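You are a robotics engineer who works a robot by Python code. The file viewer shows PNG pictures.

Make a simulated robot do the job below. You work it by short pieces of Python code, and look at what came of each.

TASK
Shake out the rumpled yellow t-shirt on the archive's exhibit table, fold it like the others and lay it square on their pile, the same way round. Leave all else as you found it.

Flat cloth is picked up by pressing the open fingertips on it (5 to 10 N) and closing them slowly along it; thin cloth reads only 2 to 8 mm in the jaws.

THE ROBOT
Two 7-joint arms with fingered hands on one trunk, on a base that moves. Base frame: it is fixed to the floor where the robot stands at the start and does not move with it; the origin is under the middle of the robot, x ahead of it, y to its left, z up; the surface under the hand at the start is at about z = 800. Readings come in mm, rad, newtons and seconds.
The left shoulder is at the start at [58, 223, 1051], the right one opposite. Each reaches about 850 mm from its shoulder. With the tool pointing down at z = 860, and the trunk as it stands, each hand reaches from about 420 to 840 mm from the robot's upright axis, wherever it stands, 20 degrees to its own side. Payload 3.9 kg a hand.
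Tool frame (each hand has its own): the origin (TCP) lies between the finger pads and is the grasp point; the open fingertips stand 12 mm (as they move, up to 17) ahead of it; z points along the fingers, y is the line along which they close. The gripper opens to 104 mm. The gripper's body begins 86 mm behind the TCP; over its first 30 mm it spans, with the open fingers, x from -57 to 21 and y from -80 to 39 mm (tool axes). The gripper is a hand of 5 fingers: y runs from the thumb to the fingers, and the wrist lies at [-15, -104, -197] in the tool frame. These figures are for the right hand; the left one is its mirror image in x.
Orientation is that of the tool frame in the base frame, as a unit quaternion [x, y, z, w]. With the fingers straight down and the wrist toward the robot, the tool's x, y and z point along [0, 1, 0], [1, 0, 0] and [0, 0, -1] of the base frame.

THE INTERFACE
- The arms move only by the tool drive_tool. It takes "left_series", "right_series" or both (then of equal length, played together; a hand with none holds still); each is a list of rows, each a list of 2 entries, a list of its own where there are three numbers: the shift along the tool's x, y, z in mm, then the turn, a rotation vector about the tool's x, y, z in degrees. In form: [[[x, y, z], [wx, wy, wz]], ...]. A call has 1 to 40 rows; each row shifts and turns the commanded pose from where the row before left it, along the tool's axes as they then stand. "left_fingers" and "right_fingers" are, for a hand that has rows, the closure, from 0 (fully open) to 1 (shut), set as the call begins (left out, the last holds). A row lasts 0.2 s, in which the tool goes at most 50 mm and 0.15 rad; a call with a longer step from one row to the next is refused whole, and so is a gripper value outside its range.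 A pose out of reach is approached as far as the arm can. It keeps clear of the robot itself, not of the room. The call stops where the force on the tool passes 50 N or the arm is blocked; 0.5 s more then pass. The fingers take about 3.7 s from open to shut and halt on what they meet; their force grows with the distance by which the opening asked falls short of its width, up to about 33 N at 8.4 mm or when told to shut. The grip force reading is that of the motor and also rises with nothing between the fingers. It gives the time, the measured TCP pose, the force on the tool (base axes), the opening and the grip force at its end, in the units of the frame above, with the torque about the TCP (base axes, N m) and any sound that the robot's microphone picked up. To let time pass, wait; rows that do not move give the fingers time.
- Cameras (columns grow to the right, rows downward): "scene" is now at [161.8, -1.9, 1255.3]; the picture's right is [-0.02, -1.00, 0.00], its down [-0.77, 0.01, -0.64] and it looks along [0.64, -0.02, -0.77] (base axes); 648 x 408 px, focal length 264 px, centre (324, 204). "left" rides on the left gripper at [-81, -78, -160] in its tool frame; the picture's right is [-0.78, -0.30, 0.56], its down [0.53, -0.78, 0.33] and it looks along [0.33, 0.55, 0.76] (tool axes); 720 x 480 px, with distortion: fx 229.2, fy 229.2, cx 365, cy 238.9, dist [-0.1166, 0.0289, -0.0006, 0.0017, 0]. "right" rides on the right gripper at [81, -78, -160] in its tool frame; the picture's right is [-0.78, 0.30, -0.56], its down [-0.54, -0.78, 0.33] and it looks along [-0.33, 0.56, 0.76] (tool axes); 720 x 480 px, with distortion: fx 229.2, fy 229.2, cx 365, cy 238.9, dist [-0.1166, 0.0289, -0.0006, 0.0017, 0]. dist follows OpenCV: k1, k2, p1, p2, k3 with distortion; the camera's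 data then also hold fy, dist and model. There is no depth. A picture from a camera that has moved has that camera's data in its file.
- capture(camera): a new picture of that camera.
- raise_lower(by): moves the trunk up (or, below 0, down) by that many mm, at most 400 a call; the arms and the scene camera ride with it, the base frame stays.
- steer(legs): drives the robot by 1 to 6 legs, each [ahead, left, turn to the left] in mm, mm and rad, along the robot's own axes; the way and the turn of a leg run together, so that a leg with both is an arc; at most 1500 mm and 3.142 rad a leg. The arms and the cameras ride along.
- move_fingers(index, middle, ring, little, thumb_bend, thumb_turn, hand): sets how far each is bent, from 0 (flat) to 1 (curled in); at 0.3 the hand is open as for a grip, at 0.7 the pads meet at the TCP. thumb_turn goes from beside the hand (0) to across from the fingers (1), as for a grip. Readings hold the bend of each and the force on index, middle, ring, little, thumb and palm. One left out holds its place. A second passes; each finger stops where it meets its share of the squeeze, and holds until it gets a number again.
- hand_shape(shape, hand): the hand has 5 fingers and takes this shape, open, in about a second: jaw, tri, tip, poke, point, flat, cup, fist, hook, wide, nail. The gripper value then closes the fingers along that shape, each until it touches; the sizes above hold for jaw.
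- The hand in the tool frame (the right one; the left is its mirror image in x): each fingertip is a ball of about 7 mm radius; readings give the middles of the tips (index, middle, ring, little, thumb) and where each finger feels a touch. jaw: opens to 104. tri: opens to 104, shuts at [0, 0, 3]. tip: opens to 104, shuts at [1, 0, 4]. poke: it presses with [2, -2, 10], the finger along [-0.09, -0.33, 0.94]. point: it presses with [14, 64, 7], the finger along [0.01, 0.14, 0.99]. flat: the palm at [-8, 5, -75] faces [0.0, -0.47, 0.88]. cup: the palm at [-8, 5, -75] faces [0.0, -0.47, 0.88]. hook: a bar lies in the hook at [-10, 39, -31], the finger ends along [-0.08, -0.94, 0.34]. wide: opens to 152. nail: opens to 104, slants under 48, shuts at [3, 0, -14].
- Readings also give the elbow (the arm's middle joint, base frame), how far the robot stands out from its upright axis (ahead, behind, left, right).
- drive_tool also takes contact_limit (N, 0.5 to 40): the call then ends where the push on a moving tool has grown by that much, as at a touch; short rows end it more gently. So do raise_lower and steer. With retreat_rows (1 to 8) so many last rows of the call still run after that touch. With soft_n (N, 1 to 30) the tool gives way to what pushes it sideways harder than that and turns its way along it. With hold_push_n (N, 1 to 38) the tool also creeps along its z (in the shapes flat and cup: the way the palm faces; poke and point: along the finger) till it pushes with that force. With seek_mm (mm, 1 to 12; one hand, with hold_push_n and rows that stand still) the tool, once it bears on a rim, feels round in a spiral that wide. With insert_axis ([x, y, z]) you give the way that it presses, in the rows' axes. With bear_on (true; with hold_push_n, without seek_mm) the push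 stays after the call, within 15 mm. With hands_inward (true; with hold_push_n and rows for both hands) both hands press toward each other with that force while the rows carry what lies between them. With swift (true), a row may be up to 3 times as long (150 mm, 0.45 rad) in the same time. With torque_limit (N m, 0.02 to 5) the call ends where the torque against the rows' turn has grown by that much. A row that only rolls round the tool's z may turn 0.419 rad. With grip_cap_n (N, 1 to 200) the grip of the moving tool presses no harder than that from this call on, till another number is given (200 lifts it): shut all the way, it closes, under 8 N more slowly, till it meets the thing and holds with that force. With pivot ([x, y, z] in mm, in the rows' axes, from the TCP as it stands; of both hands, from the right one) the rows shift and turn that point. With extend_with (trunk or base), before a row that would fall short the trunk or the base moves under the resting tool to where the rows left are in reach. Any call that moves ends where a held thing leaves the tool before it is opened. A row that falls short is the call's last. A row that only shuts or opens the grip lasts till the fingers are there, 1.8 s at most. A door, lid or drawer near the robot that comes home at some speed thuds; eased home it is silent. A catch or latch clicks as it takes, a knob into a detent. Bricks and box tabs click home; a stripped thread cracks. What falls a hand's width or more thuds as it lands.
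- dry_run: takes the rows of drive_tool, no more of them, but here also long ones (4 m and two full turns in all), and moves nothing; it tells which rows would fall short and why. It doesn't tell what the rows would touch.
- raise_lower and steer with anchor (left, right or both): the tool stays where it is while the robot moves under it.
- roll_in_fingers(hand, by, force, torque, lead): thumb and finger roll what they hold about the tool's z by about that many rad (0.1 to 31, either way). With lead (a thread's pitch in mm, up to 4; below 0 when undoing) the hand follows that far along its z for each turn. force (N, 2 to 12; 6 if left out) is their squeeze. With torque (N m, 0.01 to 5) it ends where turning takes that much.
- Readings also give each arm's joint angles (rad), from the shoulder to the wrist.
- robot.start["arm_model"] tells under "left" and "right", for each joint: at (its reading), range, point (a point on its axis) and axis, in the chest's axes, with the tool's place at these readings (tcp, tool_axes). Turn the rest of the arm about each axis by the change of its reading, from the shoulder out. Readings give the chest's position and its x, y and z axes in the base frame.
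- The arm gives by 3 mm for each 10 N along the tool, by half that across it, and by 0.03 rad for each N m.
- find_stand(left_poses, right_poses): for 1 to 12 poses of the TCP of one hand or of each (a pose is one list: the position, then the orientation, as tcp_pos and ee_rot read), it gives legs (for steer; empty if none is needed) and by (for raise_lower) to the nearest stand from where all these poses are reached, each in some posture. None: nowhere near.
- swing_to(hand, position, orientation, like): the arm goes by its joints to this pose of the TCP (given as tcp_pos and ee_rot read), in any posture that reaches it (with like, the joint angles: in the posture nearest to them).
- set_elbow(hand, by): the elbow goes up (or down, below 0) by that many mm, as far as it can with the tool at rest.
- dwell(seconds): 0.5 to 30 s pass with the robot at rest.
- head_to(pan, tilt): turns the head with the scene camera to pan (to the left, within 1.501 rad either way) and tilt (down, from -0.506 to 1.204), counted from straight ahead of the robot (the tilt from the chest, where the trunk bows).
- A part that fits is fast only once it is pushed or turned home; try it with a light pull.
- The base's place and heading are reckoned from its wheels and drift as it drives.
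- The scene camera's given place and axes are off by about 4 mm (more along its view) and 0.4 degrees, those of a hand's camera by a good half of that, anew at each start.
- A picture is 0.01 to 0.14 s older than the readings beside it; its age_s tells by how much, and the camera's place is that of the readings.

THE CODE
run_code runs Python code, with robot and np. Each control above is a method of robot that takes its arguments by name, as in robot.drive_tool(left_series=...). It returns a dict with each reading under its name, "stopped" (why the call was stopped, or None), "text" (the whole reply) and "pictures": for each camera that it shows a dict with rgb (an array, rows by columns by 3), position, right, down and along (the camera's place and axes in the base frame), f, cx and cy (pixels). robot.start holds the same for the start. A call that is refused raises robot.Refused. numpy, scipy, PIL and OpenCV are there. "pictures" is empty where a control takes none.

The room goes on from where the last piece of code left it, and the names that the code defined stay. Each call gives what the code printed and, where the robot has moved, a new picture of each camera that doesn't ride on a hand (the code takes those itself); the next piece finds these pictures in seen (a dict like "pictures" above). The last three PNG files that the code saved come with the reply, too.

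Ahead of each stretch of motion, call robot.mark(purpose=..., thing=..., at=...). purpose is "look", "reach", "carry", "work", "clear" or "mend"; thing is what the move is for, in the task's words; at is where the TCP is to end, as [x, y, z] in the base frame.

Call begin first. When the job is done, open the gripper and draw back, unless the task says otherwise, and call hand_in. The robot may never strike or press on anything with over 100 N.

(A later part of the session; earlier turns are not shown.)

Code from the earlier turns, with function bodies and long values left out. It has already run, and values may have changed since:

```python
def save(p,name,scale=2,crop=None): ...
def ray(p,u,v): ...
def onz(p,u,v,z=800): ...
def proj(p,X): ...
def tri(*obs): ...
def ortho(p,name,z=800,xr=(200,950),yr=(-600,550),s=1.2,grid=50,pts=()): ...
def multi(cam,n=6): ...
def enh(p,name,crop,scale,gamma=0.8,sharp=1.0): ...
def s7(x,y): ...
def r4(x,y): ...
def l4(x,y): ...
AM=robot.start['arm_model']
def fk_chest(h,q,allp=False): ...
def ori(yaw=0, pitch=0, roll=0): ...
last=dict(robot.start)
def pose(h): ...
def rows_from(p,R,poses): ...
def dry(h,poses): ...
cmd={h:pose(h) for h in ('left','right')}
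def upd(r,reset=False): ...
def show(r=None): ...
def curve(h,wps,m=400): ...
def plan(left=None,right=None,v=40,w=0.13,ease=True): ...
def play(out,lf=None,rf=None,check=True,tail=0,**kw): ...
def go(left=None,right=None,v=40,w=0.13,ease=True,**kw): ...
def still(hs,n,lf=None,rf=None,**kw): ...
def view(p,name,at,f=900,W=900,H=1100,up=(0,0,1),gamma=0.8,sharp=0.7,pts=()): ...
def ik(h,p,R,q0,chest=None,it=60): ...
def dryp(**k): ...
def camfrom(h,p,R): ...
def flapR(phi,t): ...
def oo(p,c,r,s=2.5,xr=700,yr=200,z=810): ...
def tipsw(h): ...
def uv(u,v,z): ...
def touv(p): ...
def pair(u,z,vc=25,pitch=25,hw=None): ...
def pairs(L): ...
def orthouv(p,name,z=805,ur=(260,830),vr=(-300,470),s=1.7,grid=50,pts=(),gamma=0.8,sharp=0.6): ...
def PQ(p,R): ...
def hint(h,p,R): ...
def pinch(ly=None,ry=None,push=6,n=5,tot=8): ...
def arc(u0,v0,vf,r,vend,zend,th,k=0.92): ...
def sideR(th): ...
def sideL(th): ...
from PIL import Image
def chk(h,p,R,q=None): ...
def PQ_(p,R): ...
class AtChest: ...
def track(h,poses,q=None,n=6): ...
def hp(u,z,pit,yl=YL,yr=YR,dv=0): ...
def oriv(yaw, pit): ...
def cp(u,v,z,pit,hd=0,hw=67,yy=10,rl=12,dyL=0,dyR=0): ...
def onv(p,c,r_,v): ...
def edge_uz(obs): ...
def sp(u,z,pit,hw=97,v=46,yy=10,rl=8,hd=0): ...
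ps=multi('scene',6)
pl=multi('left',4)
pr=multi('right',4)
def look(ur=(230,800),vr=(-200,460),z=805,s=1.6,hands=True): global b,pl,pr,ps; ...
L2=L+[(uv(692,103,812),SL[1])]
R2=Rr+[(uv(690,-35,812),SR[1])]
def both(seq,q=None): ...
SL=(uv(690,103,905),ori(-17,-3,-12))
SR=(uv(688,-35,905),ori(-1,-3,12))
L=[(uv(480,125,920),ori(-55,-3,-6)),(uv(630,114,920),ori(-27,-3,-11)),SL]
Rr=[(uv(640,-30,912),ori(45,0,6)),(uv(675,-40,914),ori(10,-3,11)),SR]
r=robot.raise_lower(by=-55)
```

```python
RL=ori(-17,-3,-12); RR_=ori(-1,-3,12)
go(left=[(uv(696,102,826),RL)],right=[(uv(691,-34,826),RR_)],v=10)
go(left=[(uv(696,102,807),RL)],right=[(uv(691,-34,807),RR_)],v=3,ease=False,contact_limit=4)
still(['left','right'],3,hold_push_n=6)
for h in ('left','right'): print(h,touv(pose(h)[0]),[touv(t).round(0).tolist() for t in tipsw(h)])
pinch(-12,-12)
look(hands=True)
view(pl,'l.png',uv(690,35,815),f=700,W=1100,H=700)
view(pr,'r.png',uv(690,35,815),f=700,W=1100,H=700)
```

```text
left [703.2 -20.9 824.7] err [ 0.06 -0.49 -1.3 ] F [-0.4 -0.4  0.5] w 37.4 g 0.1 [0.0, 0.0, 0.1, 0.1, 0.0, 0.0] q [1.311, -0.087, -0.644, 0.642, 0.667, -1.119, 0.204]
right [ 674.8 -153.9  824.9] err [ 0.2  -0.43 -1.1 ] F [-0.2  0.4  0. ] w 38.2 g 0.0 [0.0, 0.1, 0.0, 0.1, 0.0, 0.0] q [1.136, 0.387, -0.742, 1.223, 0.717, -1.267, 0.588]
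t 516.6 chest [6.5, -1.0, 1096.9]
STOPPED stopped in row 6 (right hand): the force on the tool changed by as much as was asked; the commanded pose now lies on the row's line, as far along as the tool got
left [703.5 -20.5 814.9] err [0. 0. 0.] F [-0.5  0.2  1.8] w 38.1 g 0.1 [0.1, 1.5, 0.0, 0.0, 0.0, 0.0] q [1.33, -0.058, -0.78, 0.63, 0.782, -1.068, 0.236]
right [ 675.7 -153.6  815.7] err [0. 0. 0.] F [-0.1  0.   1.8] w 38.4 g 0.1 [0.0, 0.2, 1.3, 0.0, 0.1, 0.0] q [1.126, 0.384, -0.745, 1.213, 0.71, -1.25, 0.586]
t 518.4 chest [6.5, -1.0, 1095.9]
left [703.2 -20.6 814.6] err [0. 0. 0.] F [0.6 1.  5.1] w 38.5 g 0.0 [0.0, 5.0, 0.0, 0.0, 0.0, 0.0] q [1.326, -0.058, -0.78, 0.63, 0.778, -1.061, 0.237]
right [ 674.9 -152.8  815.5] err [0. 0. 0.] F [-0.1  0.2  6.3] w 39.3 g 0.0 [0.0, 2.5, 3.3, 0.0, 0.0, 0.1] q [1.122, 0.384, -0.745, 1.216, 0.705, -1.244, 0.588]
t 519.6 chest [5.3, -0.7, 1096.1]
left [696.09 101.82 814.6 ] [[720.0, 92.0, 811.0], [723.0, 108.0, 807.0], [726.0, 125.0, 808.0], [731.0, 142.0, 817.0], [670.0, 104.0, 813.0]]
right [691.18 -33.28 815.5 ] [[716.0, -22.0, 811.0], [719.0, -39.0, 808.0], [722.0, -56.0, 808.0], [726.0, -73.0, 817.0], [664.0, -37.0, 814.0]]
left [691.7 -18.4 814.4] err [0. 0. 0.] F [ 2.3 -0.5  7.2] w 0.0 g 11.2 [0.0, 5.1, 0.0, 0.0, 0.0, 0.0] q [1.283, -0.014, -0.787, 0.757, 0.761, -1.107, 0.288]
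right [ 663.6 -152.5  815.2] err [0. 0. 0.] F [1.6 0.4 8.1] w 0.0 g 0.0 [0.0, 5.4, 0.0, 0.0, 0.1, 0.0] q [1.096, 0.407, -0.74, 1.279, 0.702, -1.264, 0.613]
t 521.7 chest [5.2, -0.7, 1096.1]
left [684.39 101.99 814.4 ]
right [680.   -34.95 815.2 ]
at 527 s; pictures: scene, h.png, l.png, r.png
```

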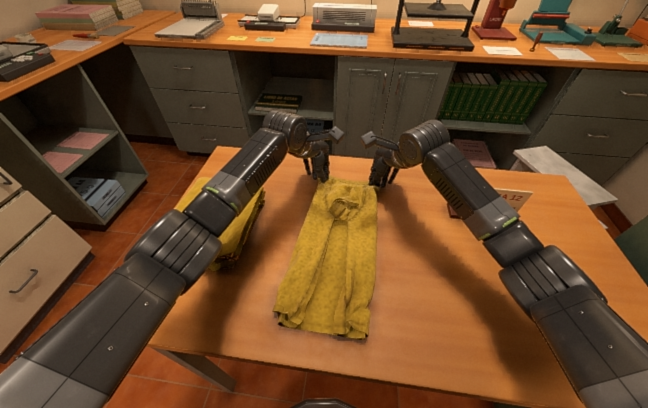

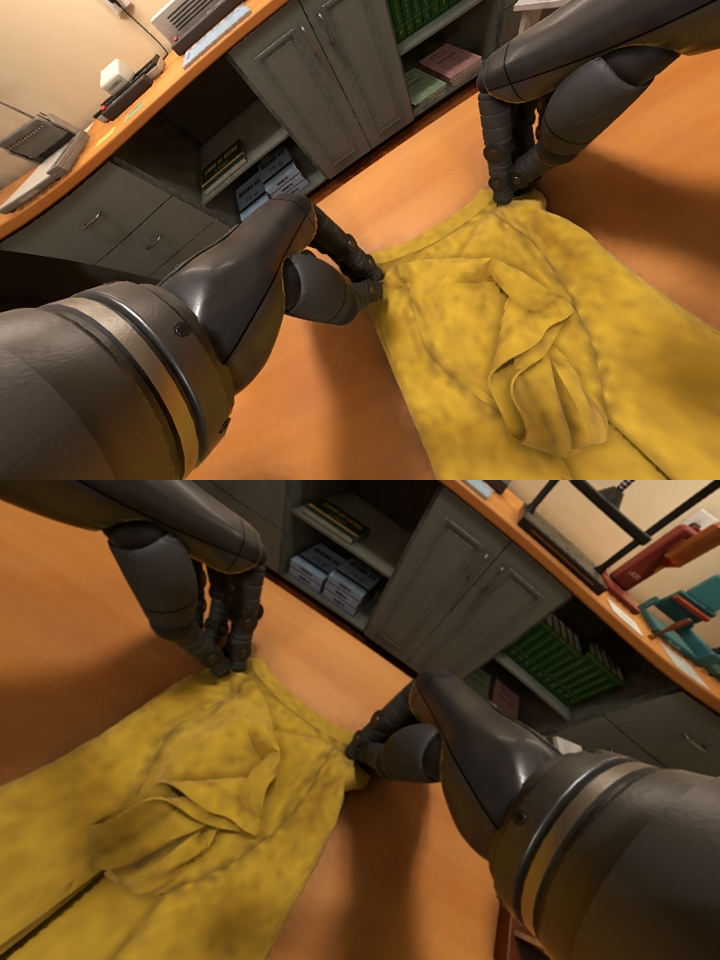

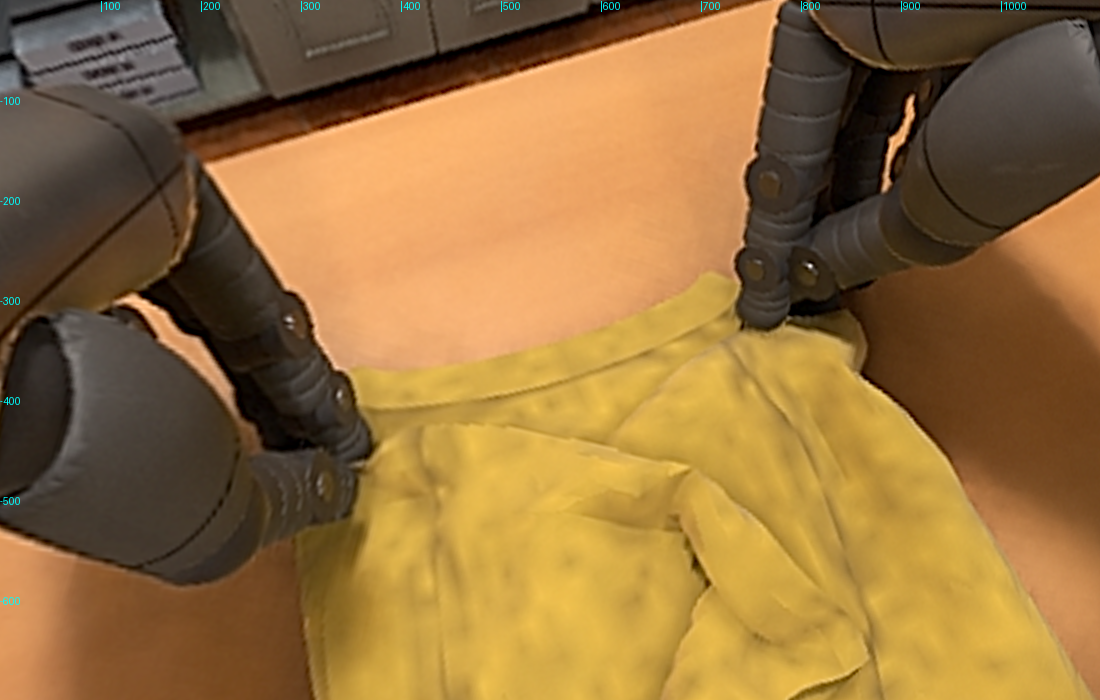

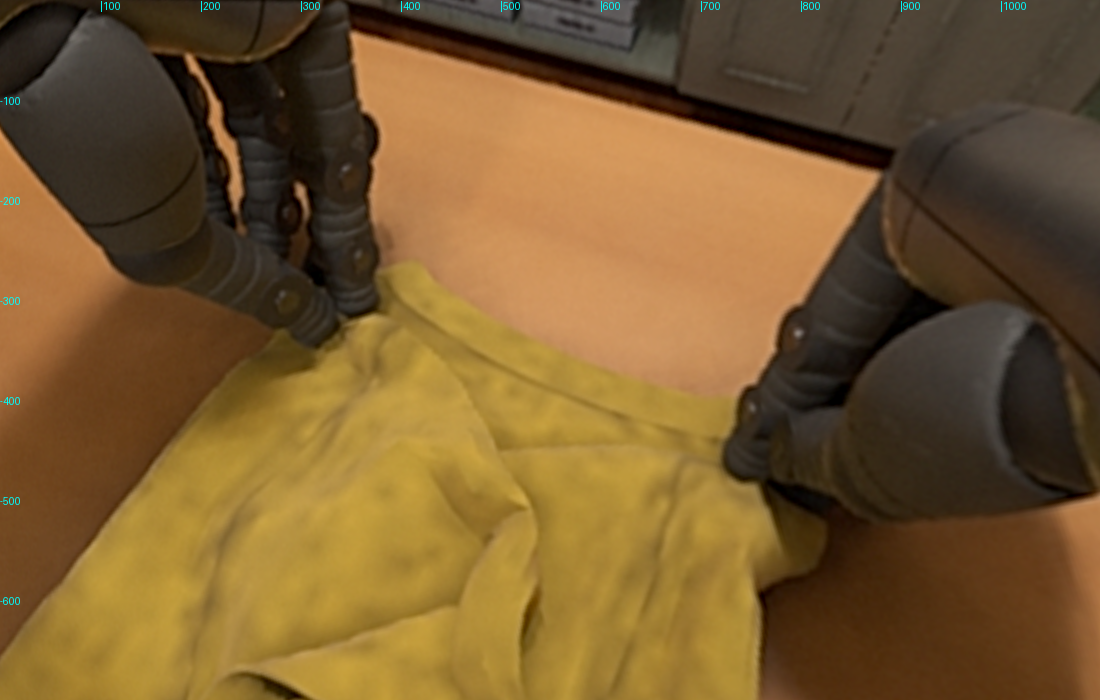

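```python
r=robot.capture(camera='scene'); upd(r); show(r)
for h in ('left','right'): print(h,touv(pose(h)[0]),[touv(t).round(0).tolist() for t in tipsw(h)],last[h+'_bend'],last.get(h+'_touch'))
pl=multi('left',8); pr=multi('right',8)
view(pl,'l.png',uv(678,-38,812),f=2200,W=1000,H=700)
view(pr,'r.png',uv(678,-38,812),f=1700,W=1000,H=700)
view(pr,'r2.png',uv(682,102,812),f=2200,W=1000,H=700)
```

```text
left [691.7 -18.4 814.4] err [0. 0. 0.] F [ 2.3 -0.5  7.2] w 0.0 g 11.2 [0.0, 5.1, 0.0, 0.0, 0.0, 0.0] q [1.283, -0.014, -0.787, 0.757, 0.761, -1.107, 0.288]
right [ 663.6 -152.5  815.2] err [0. 0. 0.] F [1.6 0.4 8.1] w 0.0 g 0.0 [0.0, 5.4, 0.0, 0.0, 0.1, 0.0] q [1.096, 0.407, -0.74, 1.279, 0.702, -1.264, 0.613]
t 521.7 chest [5.2, -0.7, 1096.1]
left [684.39 101.99 814.4 ] [[684.0, 95.0, 812.0], [689.0, 112.0, 806.0], [690.0, 128.0, 809.0], [692.0, 147.0, 817.0], [672.0, 103.0, 812.0]] [0.7, 0.71, 0.71, 0.72, 0.67, 1.0] [None, [15.3, 1.1, 12.3], None, None, None]
right [680.   -34.95 815.2 ] [[680.0, -28.0, 812.0], [685.0, -44.0, 808.0], [684.0, -62.0, 809.0], [688.0, -78.0, 818.0], [670.0, -36.0, 810.0]] [0.71, 0.71, 0.72, 0.72, 0.7, 1.0] [None, [-15.9, 0.4, 12.0], None, None, None]
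at 535 s; pictures: l.png, r.png, r2.png
```

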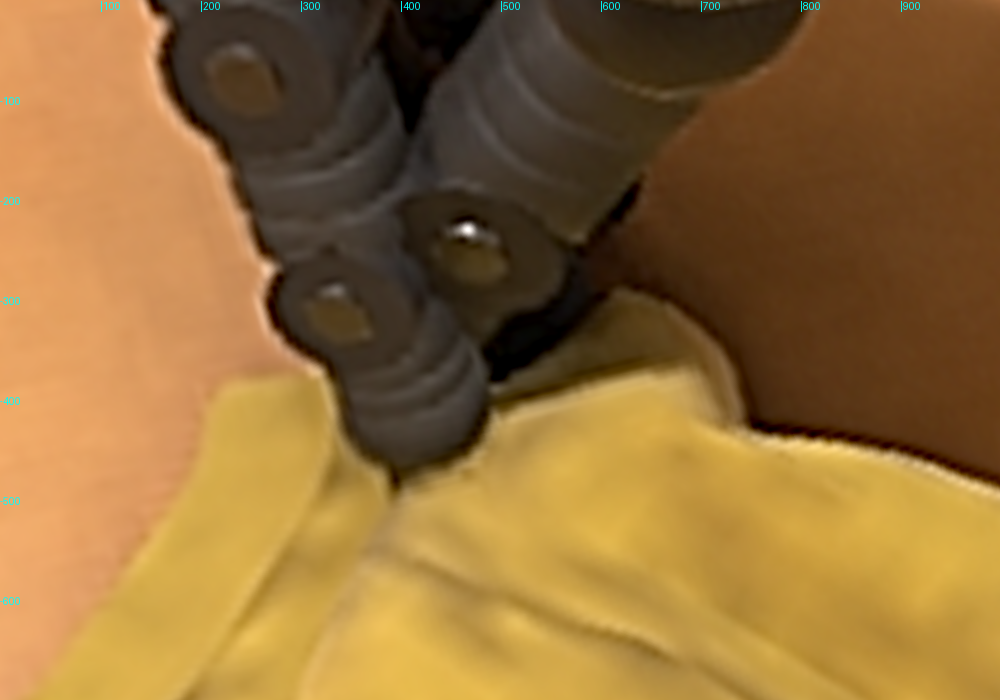

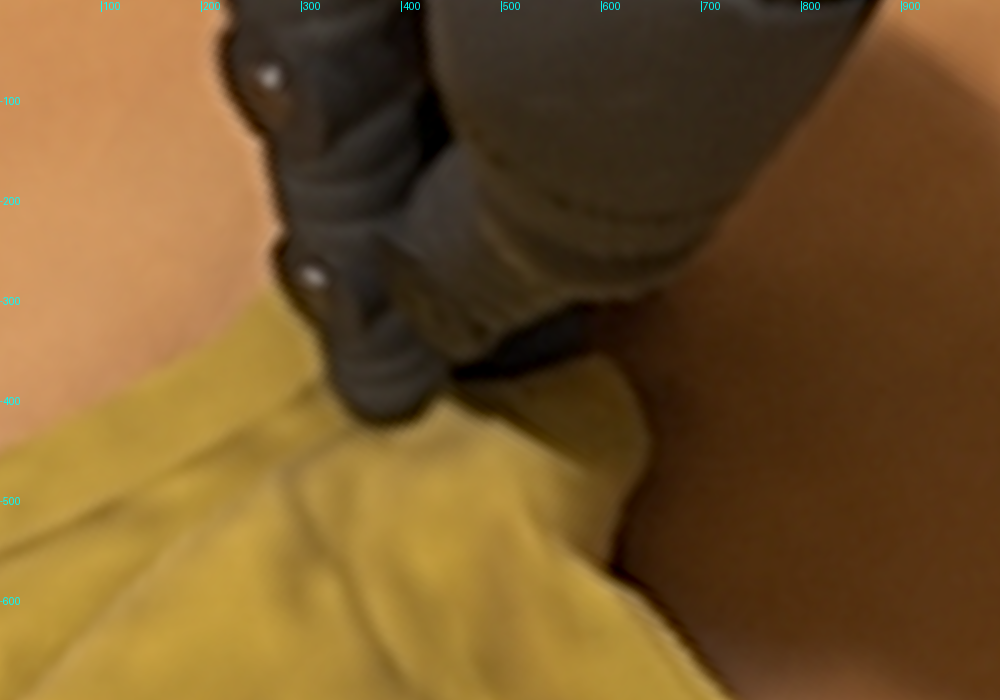

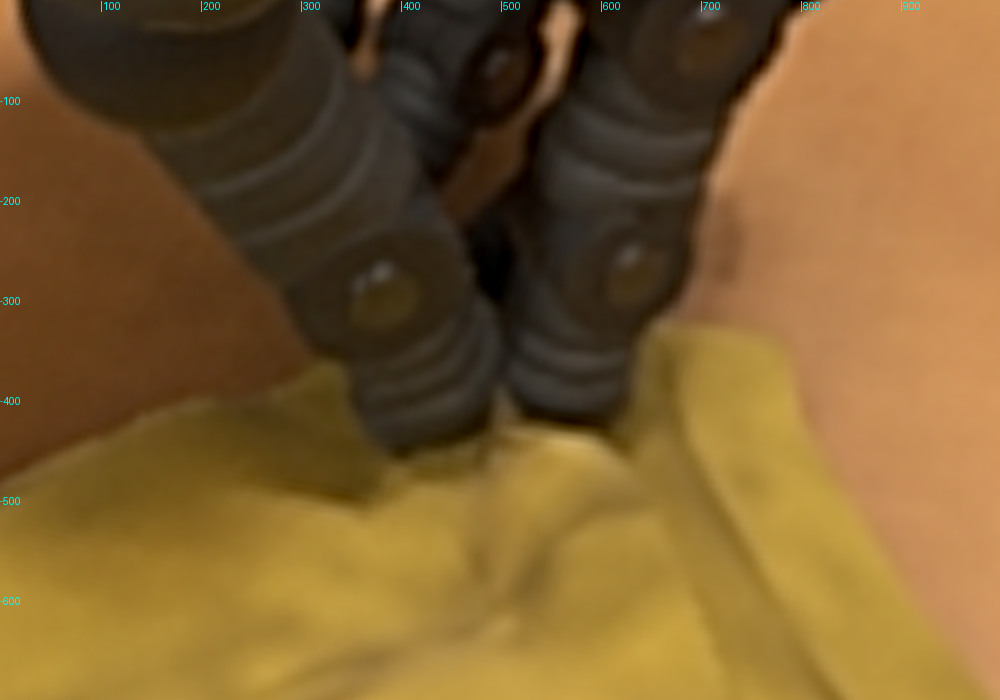

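```python
r=robot.dwell(seconds=0.5); upd(r); show(r)
for h in ('left','right'): print(h,touv(pose(h)[0]),[touv(t).round(0).tolist() for t in tipsw(h)],last[h+'_bend'],last.get(h+'_touch'))
pts=[touv(t) for t in tipsw('left')]+[touv(t) for t in tipsw('right')]
orthouv(pl,'l.png',z=807,ur=(560,780),vr=(-100,200),s=3.3,pts=pts)
orthouv(pr,'r.png',z=807,ur=(560,780),vr=(-100,200),s=3.3,pts=pts)
```

```text
left [690.4 -18.3 813.4] err [-1.3  0.1 -1. ] F [-2.2  0.3  6.6] w 0.0 g 32.9 [0.1, 1.9, 0.0, 0.1, 0.0, 0.1] q [1.281, -0.014, -0.787, 0.757, 0.763, -1.108, 0.29]
right [ 662.9 -152.3  813.5] err [-0.7  0.2 -1.7] F [0.9 0.5 5.5] w 0.0 g 33.1 [0.0, 0.1, 0.5, 0.0, 0.0, 0.1] q [1.094, 0.405, -0.742, 1.278, 0.702, -1.265, 0.614]
t 537.1 chest [5.0, -0.6, 1096.0]
left [683.09 101.86 813.4 ] [[684.0, 95.0, 811.0], [687.0, 108.0, 808.0], [685.0, 128.0, 808.0], [691.0, 147.0, 816.0], [674.0, 101.0, 811.0]] [0.7, 0.71, 0.72, 0.72, 0.69, 1.0] [None, [11.7, 1.0, 11.9], None, None, None]
right [679.28 -34.87 813.5 ] [[679.0, -27.0, 811.0], [679.0, -45.0, 809.0], [682.0, -61.0, 808.0], [688.0, -78.0, 816.0], [685.0, -35.0, 813.0]] [0.71, 0.72, 0.72, 0.72, 0.7, 1.0] [None, None, [-30.7, -3.8, 6.4], None, None]
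at 537 s; pictures: scene, l.png, r.png
```

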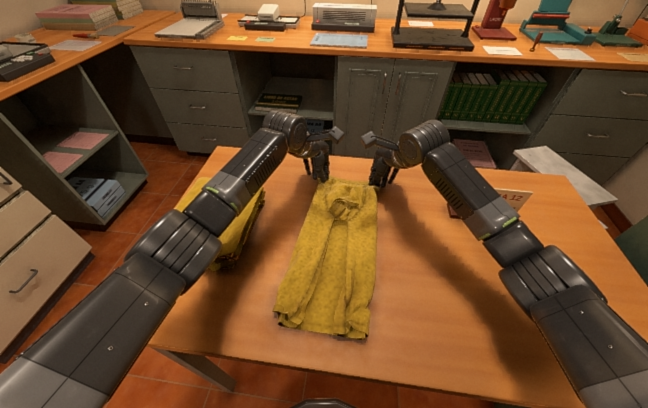

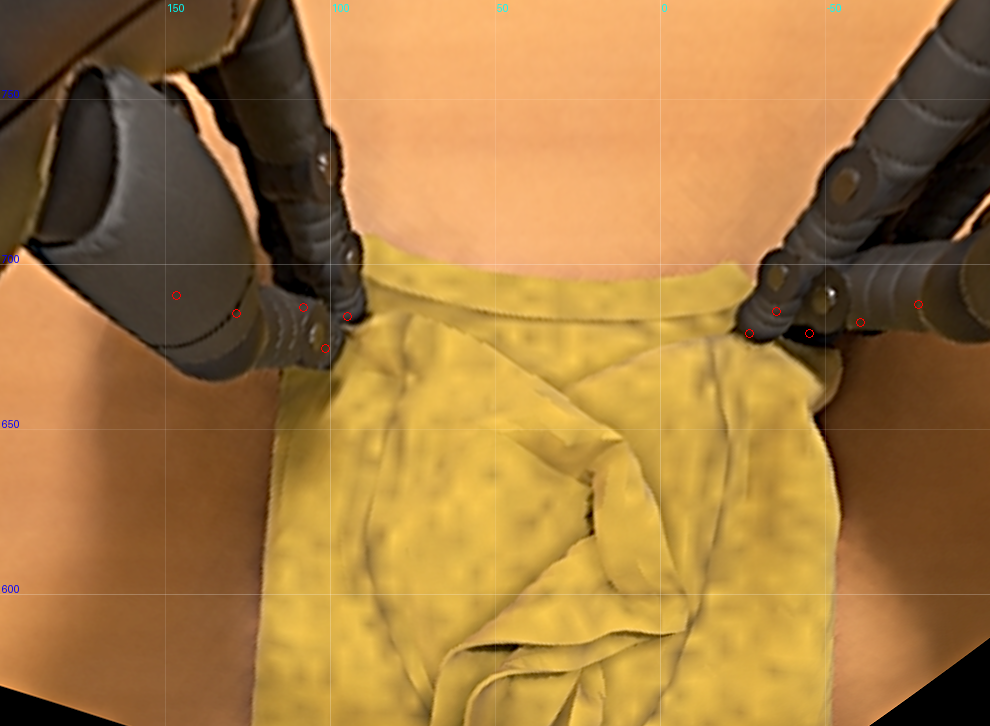

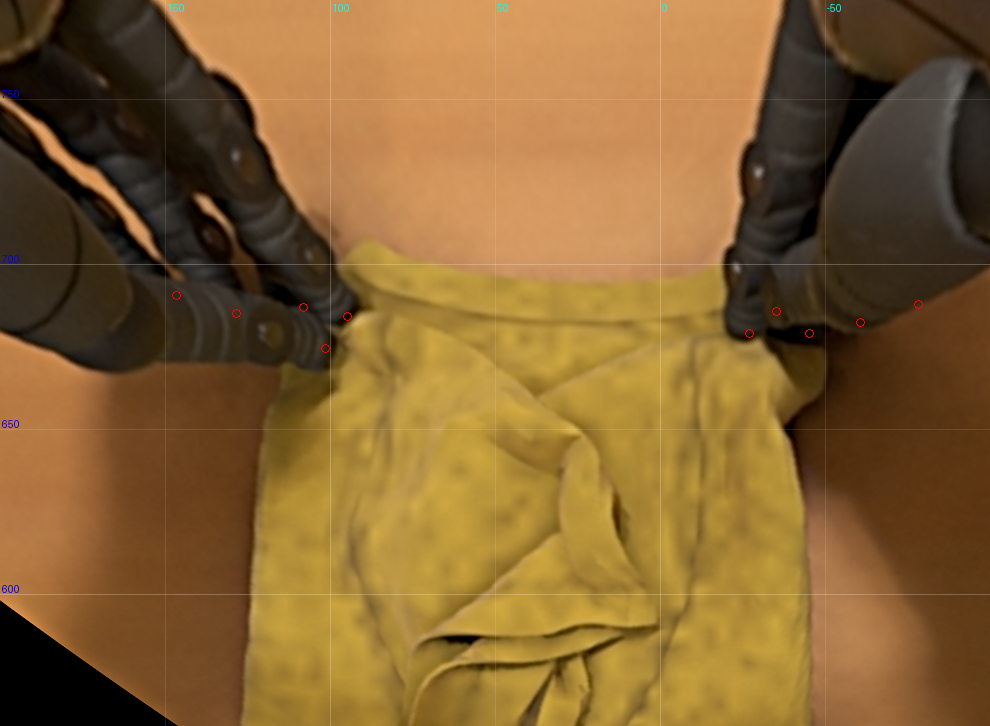

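```python
robot.mark(purpose='work',thing='collar half of the yellow t-shirt',at=uv(660,102,865).tolist())
go(left=[(uv(680,102,835),RL),(uv(668,103,862),ori(-17,0,-12))],right=[(uv(676,-35,835),RR_),(uv(663,-35,862),ori(-1,0,12))],v=10)
look()
view(pl,'l.png',uv(660,35,840),f=700,W=1100,H=700)
view(pr,'r.png',uv(660,35,840),f=700,W=1100,H=700)
for h in ('left','right'): print(h,touv(pose(h)[0]),[touv(t).round(0).tolist() for t in tipsw(h)])
```

```text
left [676.3 -14.5 857.2] err [ 0.56  0.06 -4.8 ] F [-0.2 -0.1 -0.4] w 0.0 g 14.6 [0.0, 0.0, 0.0, 0.0, 0.0, 0.0] q [1.255, 0.068, -0.778, 1.018, 0.724, -1.218, 0.403]
right [ 646.  -149.4  857. ] err [-0.85  0.2  -5.  ] F [-0.1  0.4 -0.1] w 0.0 g 3.0 [0.0, 0.0, 0.1, 0.1, 0.1, 0.0] q [1.1, 0.452, -0.717, 1.452, 0.689, -1.361, 0.686]
t 540.3 chest [6.7, -0.8, 1095.9]
left [668.54 103.16 857.2 ] [[670.0, 96.0, 855.0], [672.0, 113.0, 852.0], [671.0, 130.0, 852.0], [675.0, 148.0, 860.0], [660.0, 103.0, 855.0]]
right [662.13 -34.95 857.  ] [[663.0, -24.0, 855.0], [664.0, -47.0, 852.0], [671.0, -60.0, 851.0], [675.0, -78.0, 859.0], [664.0, -36.0, 860.0]]
at 540 s; pictures: scene, h.png, l.png, r.png
```

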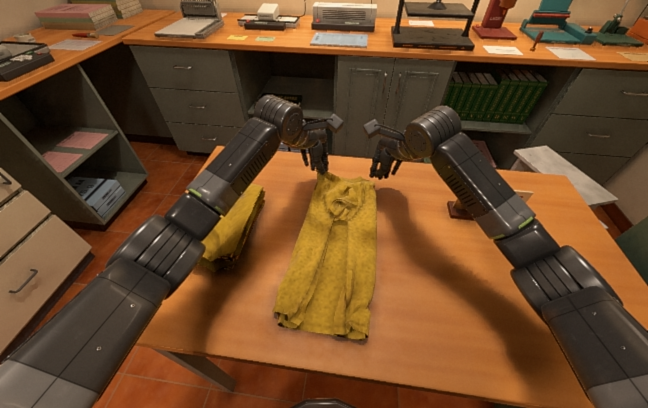

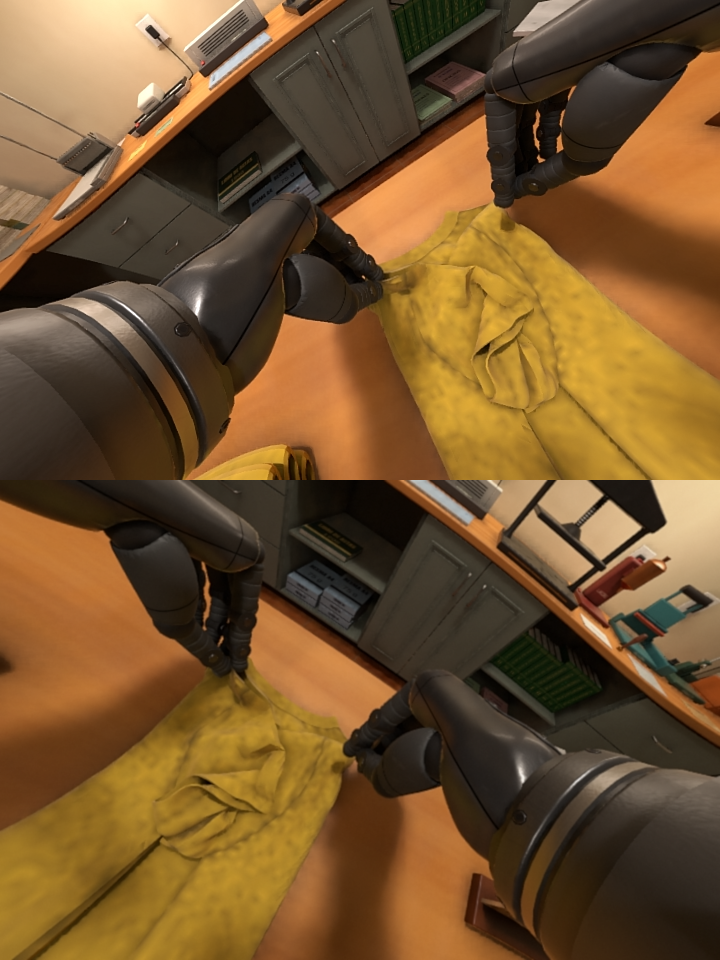

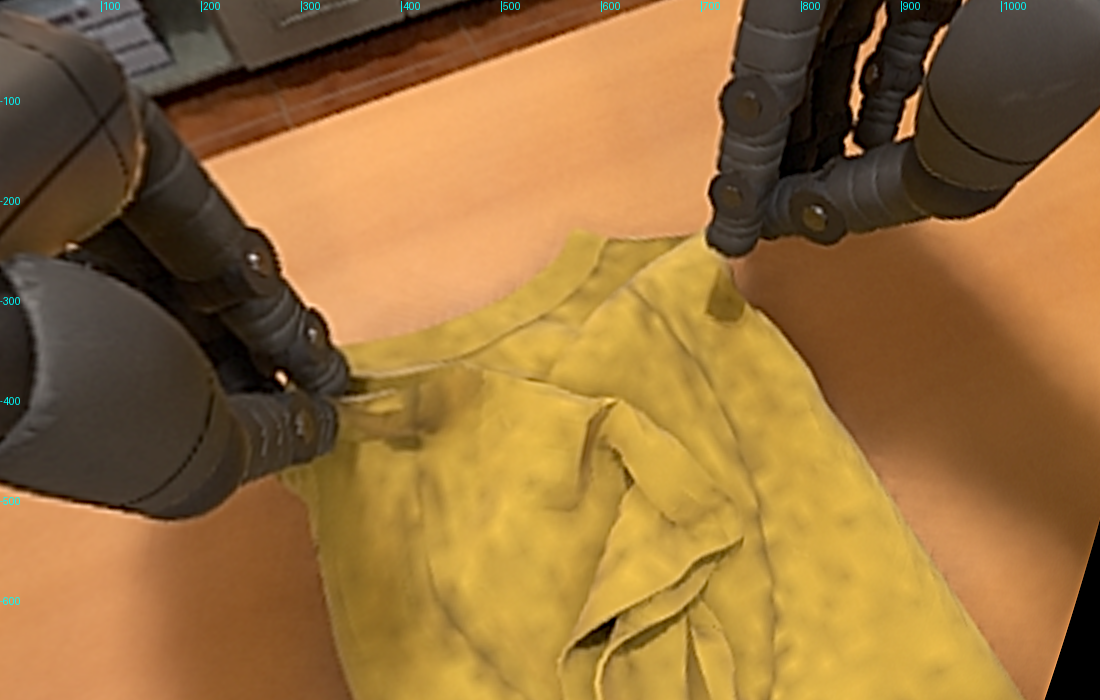

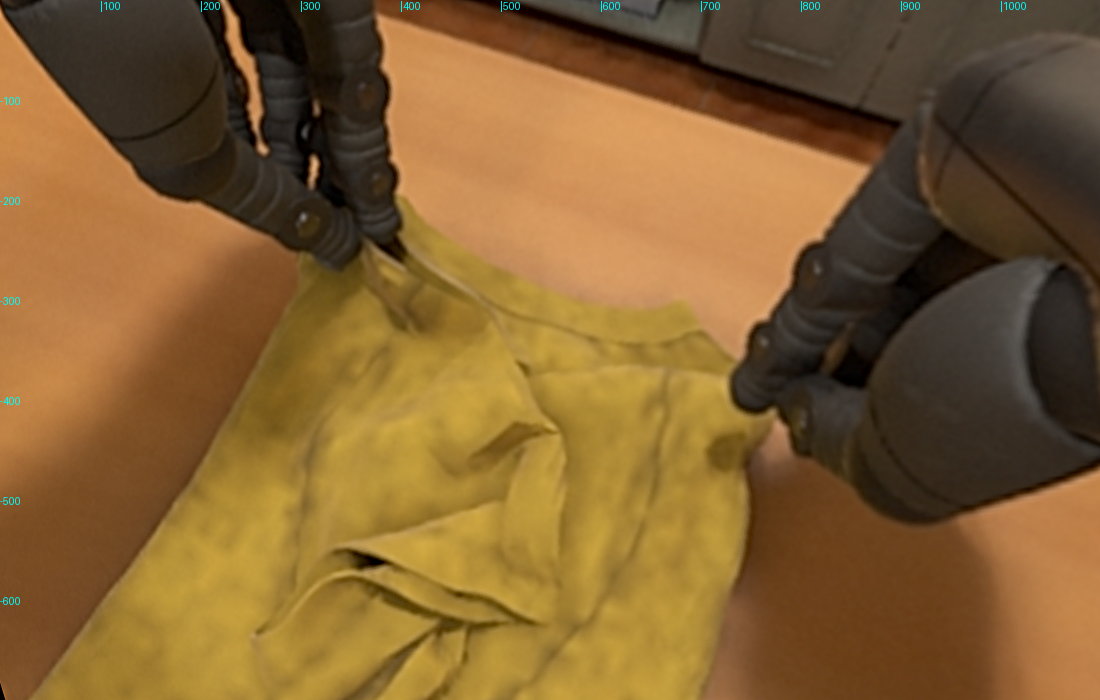

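```python
pts=[touv(t) for t in tipsw('right')]
bl=orthouv(pl,'l.png',z=807,ur=(600,760),vr=(-100,100),s=5,grid=25,pts=pts)
br=orthouv(pr,'r.png',z=807,ur=(600,760),vr=(-100,100),s=5,grid=25,pts=pts)
orthouv(ps,'o.png',z=807,ur=(600,760),vr=(-100,100),s=5,grid=25,pts=pts)
```

```text
at 540 s; pictures: l.png, r.png, o.png
```

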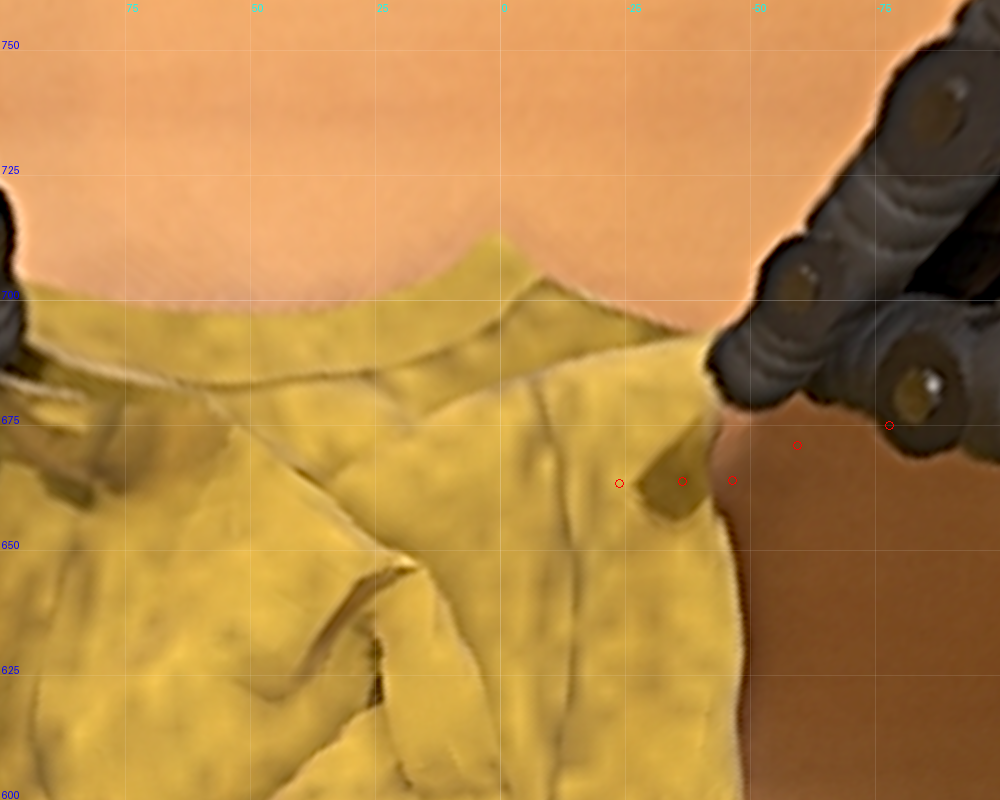

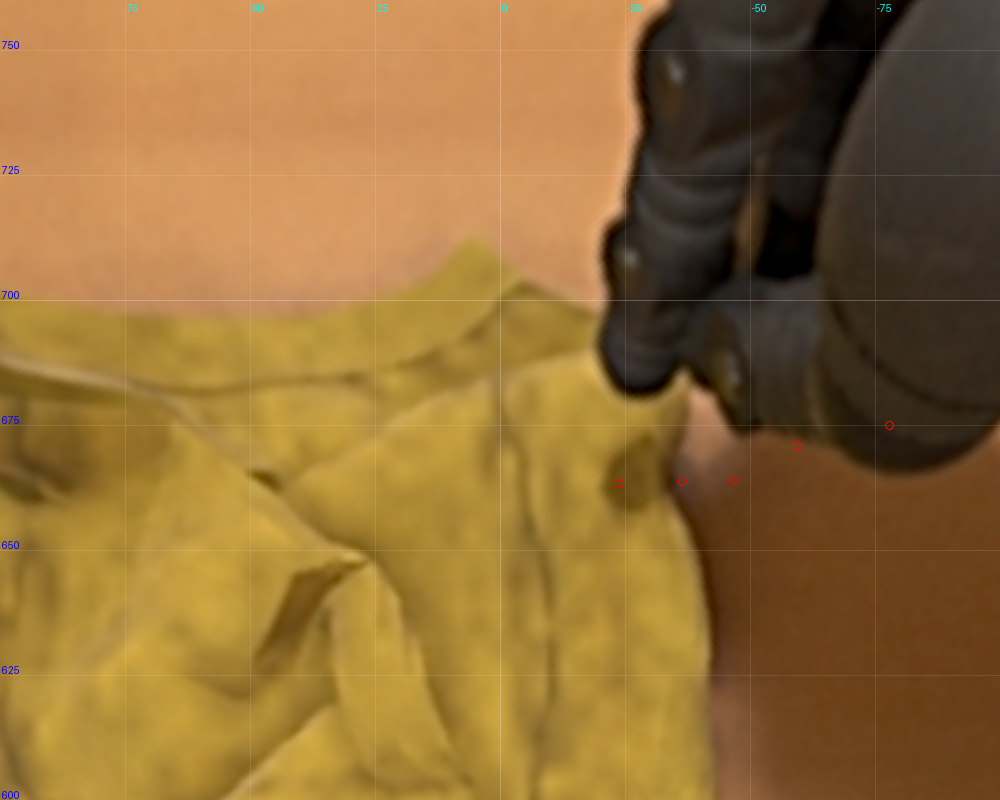

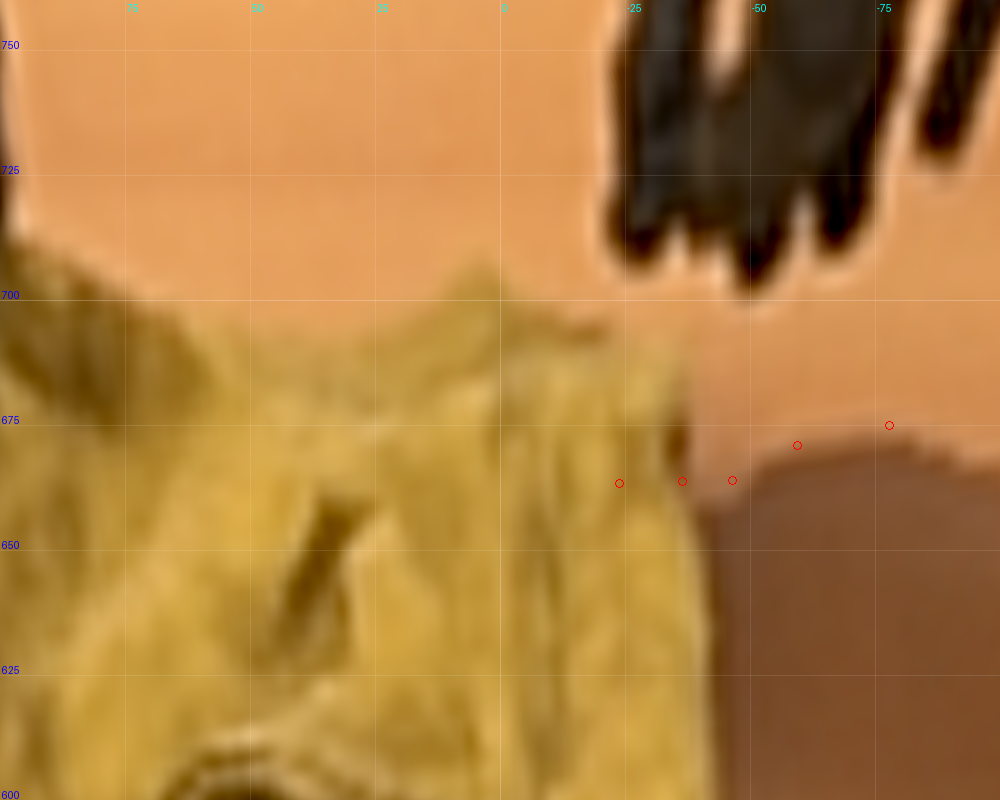

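```python
RR_=ori(1,2.5,12)
tp=np.array([[6,26,3],[-11,26,4],[-28,26,0],[0,-27,2]])
print([touv(uv(687,-21,814)+RR_@t).round(1).tolist() for t in tp])
Rr=[(uv(680,-25,850),ori(0,1.5,12)),(uv(687,-21,828),RR_)]
print(dryp(right=Rr+[(uv(687,-21,811),RR_)],v=6))
robot.mark(purpose='mend',thing='right shoulder corner of the yellow t-shirt',at=uv(687,-21,814).tolist())
go(right=Rr,v=6,rf=0.635)
go(right=[(uv(687,-21,807),RR_)],v=3,ease=False,contact_limit=4)
still(['right'],3,hold_push_n=7)
h='right'; print(h,touv(pose(h)[0]),[touv(t).round(0).tolist() for t in tipsw(h)])
pl=multi('left',6)
view(pl,'l.png',uv(684,-24,812),f=1600,W=1000,H=700)
```

```text
[[711.4, -9.9, 813.4], [714.6, -26.0, 808.9], [717.8, -43.2, 809.3], [660.5, -25.5, 810.9]]
(11, ['every row is in reach', ('right', [1.06, 0.39, -0.75, 1.3, 0.64, -1.17, 0.62], np.float64(0.0))])
left [676.2 -14.7 857.1] err [ 0.46 -0.14 -4.9 ] F [-0.1 -0.2 -0.5] w 0.0 g 14.8 [0.1, 0.0, 0.1, 0.1, 0.0, 0.0] q [1.255, 0.068, -0.778, 1.019, 0.723, -1.218, 0.405]
right [ 672.2 -139.   822.9] err [-0.72  0.98 -5.1 ] F [0.  0.5 0.1] w 39.1 g 0.0 [0.0, 0.1, 0.0, 0.0, 0.1, 0.1] q [1.08, 0.396, -0.737, 1.318, 0.651, -1.208, 0.618]
t 542.3 chest [6.8, -0.8, 1095.9]
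STOPPED stopped in row 6 (right hand): the force on the tool changed by as much as was asked; the commanded pose now lies on the row's line, as far along as the tool got
left [676.1 -15.  857.2] err [0. 0. 0.] F [-0.2 -0.1 -0.1] w 0.0 g 15.1 [0.0, 0.1, 0.0, 0.0, 0.0, 0.1] q [1.255, 0.066, -0.778, 1.016, 0.724, -1.218, 0.403]
right [ 672.2 -139.2  816.2] err [0. 0. 0.] F [ 0.1 -0.1  2.6] w 37.5 g 0.0 [0.0, 0.0, 0.1, 0.0, 0.0, 0.0] q [1.07, 0.393, -0.737, 1.309, 0.648, -1.196, 0.614]
t 544.0 chest [6.4, -0.8, 1095.9]
left [676.  -14.6 857. ] err [0. 0. 0.] F [-0.2 -0.1 -0.2] w 0.0 g 15.1 [0.0, 0.0, 0.0, 0.0, 0.0, 0.0] q [1.255, 0.066, -0.778, 1.016, 0.724, -1.216, 0.403]
right [ 672.  -138.9  815.5] err [0. 0. 0.] F [ 0.2 -0.8  5.8] w 38.2 g 0.0 [0.0, 0.0, 0.0, 0.1, 0.0, 0.0] q [1.068, 0.393, -0.737, 1.309, 0.646, -1.192, 0.614]
t 544.9 chest [6.0, -0.8, 1096.0]
right [685.91 -20.1  815.5 ] [[710.0, -9.0, 814.0], [714.0, -25.0, 811.0], [717.0, -42.0, 811.0], [723.0, -58.0, 819.0], [659.0, -25.0, 811.0]]
at 545 s; pictures: scene, l.png
```

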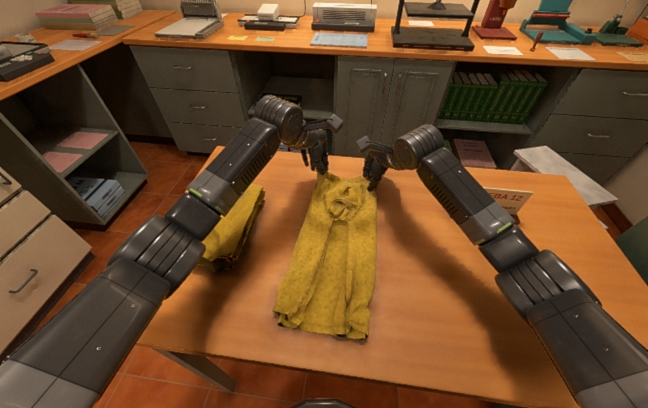

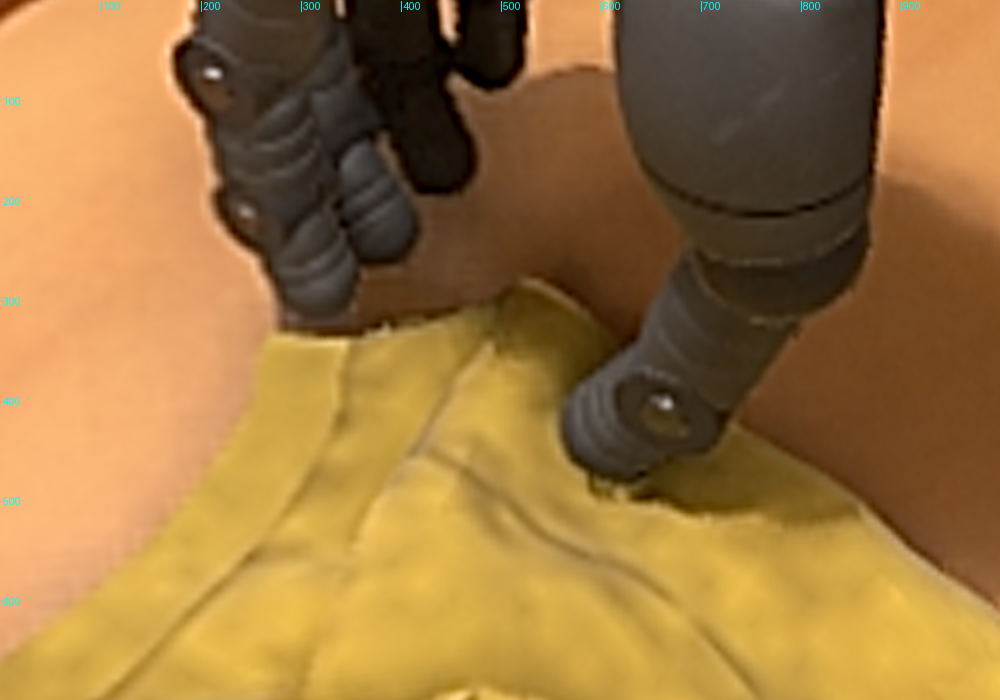

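```python
rows=[[[0,-2.4,0],[2.0,0,0]]]+[[[0,-2.4,0],[0,0,0]]]*4+[[[0,0,0],[0,0,0]]]*5
r=robot.drive_tool(right_series=rows,right_fingers=1.0,hold_push_n=8); upd(r,True); show(r)
h='right'; print(h,touv(pose(h)[0]),[touv(t).round(0).tolist() for t in tipsw(h)])
pl=multi('left',6); pr=multi('right',6)
view(pl,'l.png',uv(678,-24,812),f=1600,W=1000,H=700)
view(pr,'r.png',uv(678,-24,812),f=1400,W=1000,H=700)
```

```text
left [676.  -14.6 857.4] err [0. 0. 0.] F [-0.3 -0.2 -0.3] w 0.0 g 14.7 [0.0, 0.0, 0.0, 0.0, 0.1, 0.0] q [1.257, 0.066, -0.778, 1.016, 0.724, -1.218, 0.403]
right [ 661.  -138.3  814.2] err [0. 0. 0.] F [1.  0.9 6. ] w 0.0 g 32.9 [0.0, 0.1, 2.7, 0.0, 0.0, 0.0] q [1.059, 0.403, -0.737, 1.34, 0.66, -1.23, 0.62]
t 547.5 chest [6.0, -0.5, 1096.0]
right [674.97 -21.42 814.2 ] [[678.0, -12.0, 812.0], [680.0, -32.0, 809.0], [679.0, -49.0, 809.0], [687.0, -64.0, 817.0], [672.0, -23.0, 813.0]]
at 548 s; pictures: scene, l.png, r.png
```

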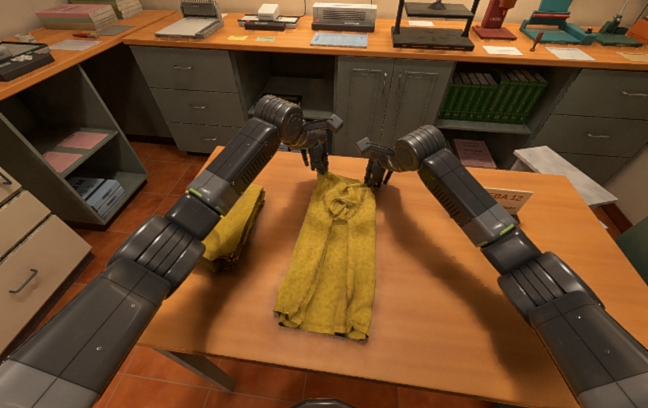

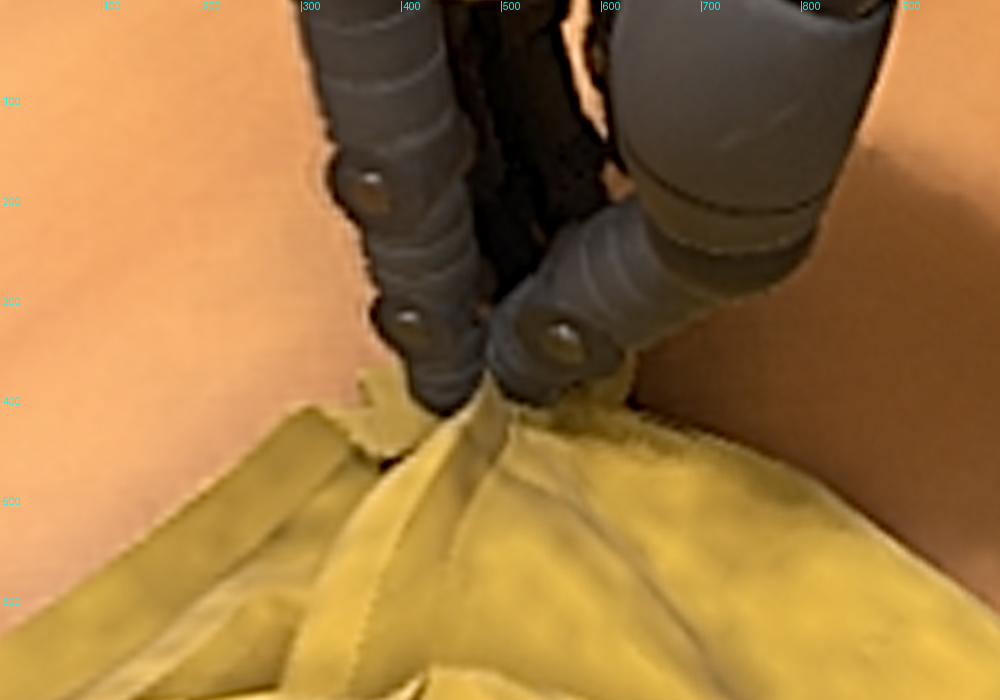

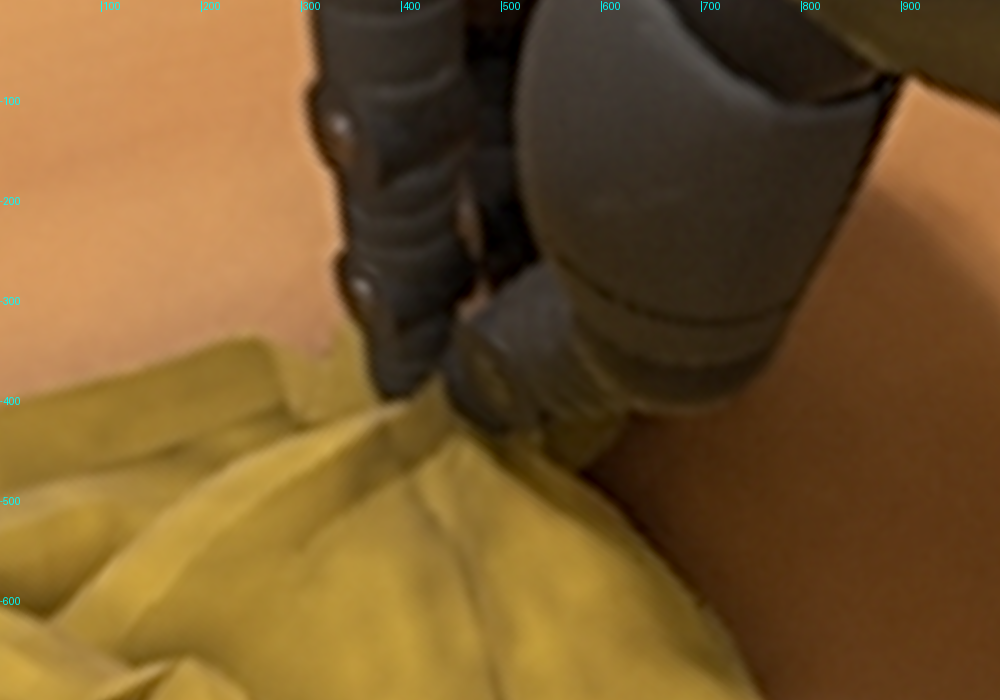

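```python
robot.mark(purpose='work',thing='collar half of the yellow t-shirt',at=uv(650,-29,880).tolist())
go(left=[(uv(662,103,866),ori(-17,1,-12)),(uv(652,104,880),ori(-17,2,-12))],right=[(uv(669,-24,845),ori(1,1,12)),(uv(650,-28,880),ori(0,2,12))],v=10)
look()
view(pl,'l.png',uv(650,35,850),f=700,W=1100,H=700)
view(pr,'r.png',uv(650,35,850),f=700,W=1100,H=700)
view(ps,'o.png',uv(600,35,830),f=1300,W=900,H=900)
for h in ('left','right'): print(h,touv(pose(h)[0]),[touv(t).round(0).tolist() for t in tipsw(h)])
```

```text
left [660.  -10.3 879.5] err [-0.15  0.5  -0.5 ] F [ 0.1 -0.3 -0.3] w 0.0 g 14.9 [0.0, 0.0, 0.0, 0.0, 0.1, 0.0] q [1.229, 0.12, -0.771, 1.189, 0.695, -1.281, 0.478]
right [ 634.3 -140.6  876.7] err [-0.96 -0.15 -3.3 ] F [ 0.   0.7 -0.2] w 0.0 g 15.0 [0.0, 0.0, 0.0, 0.1, 0.0, 0.1] q [1.091, 0.454, -0.695, 1.541, 0.667, -1.407, 0.717]
t 550.2 chest [6.5, -0.7, 1095.9]
left [651.76 104.46 879.5 ] [[653.0, 97.0, 877.0], [655.0, 114.0, 875.0], [654.0, 131.0, 874.0], [658.0, 149.0, 883.0], [643.0, 104.0, 877.0]]
right [649.08 -28.32 876.7 ] [[653.0, -20.0, 873.0], [657.0, -39.0, 869.0], [652.0, -55.0, 870.0], [659.0, -71.0, 879.0], [648.0, -31.0, 875.0]]
at 550 s; pictures: scene, l.png, r.png, o.png
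```

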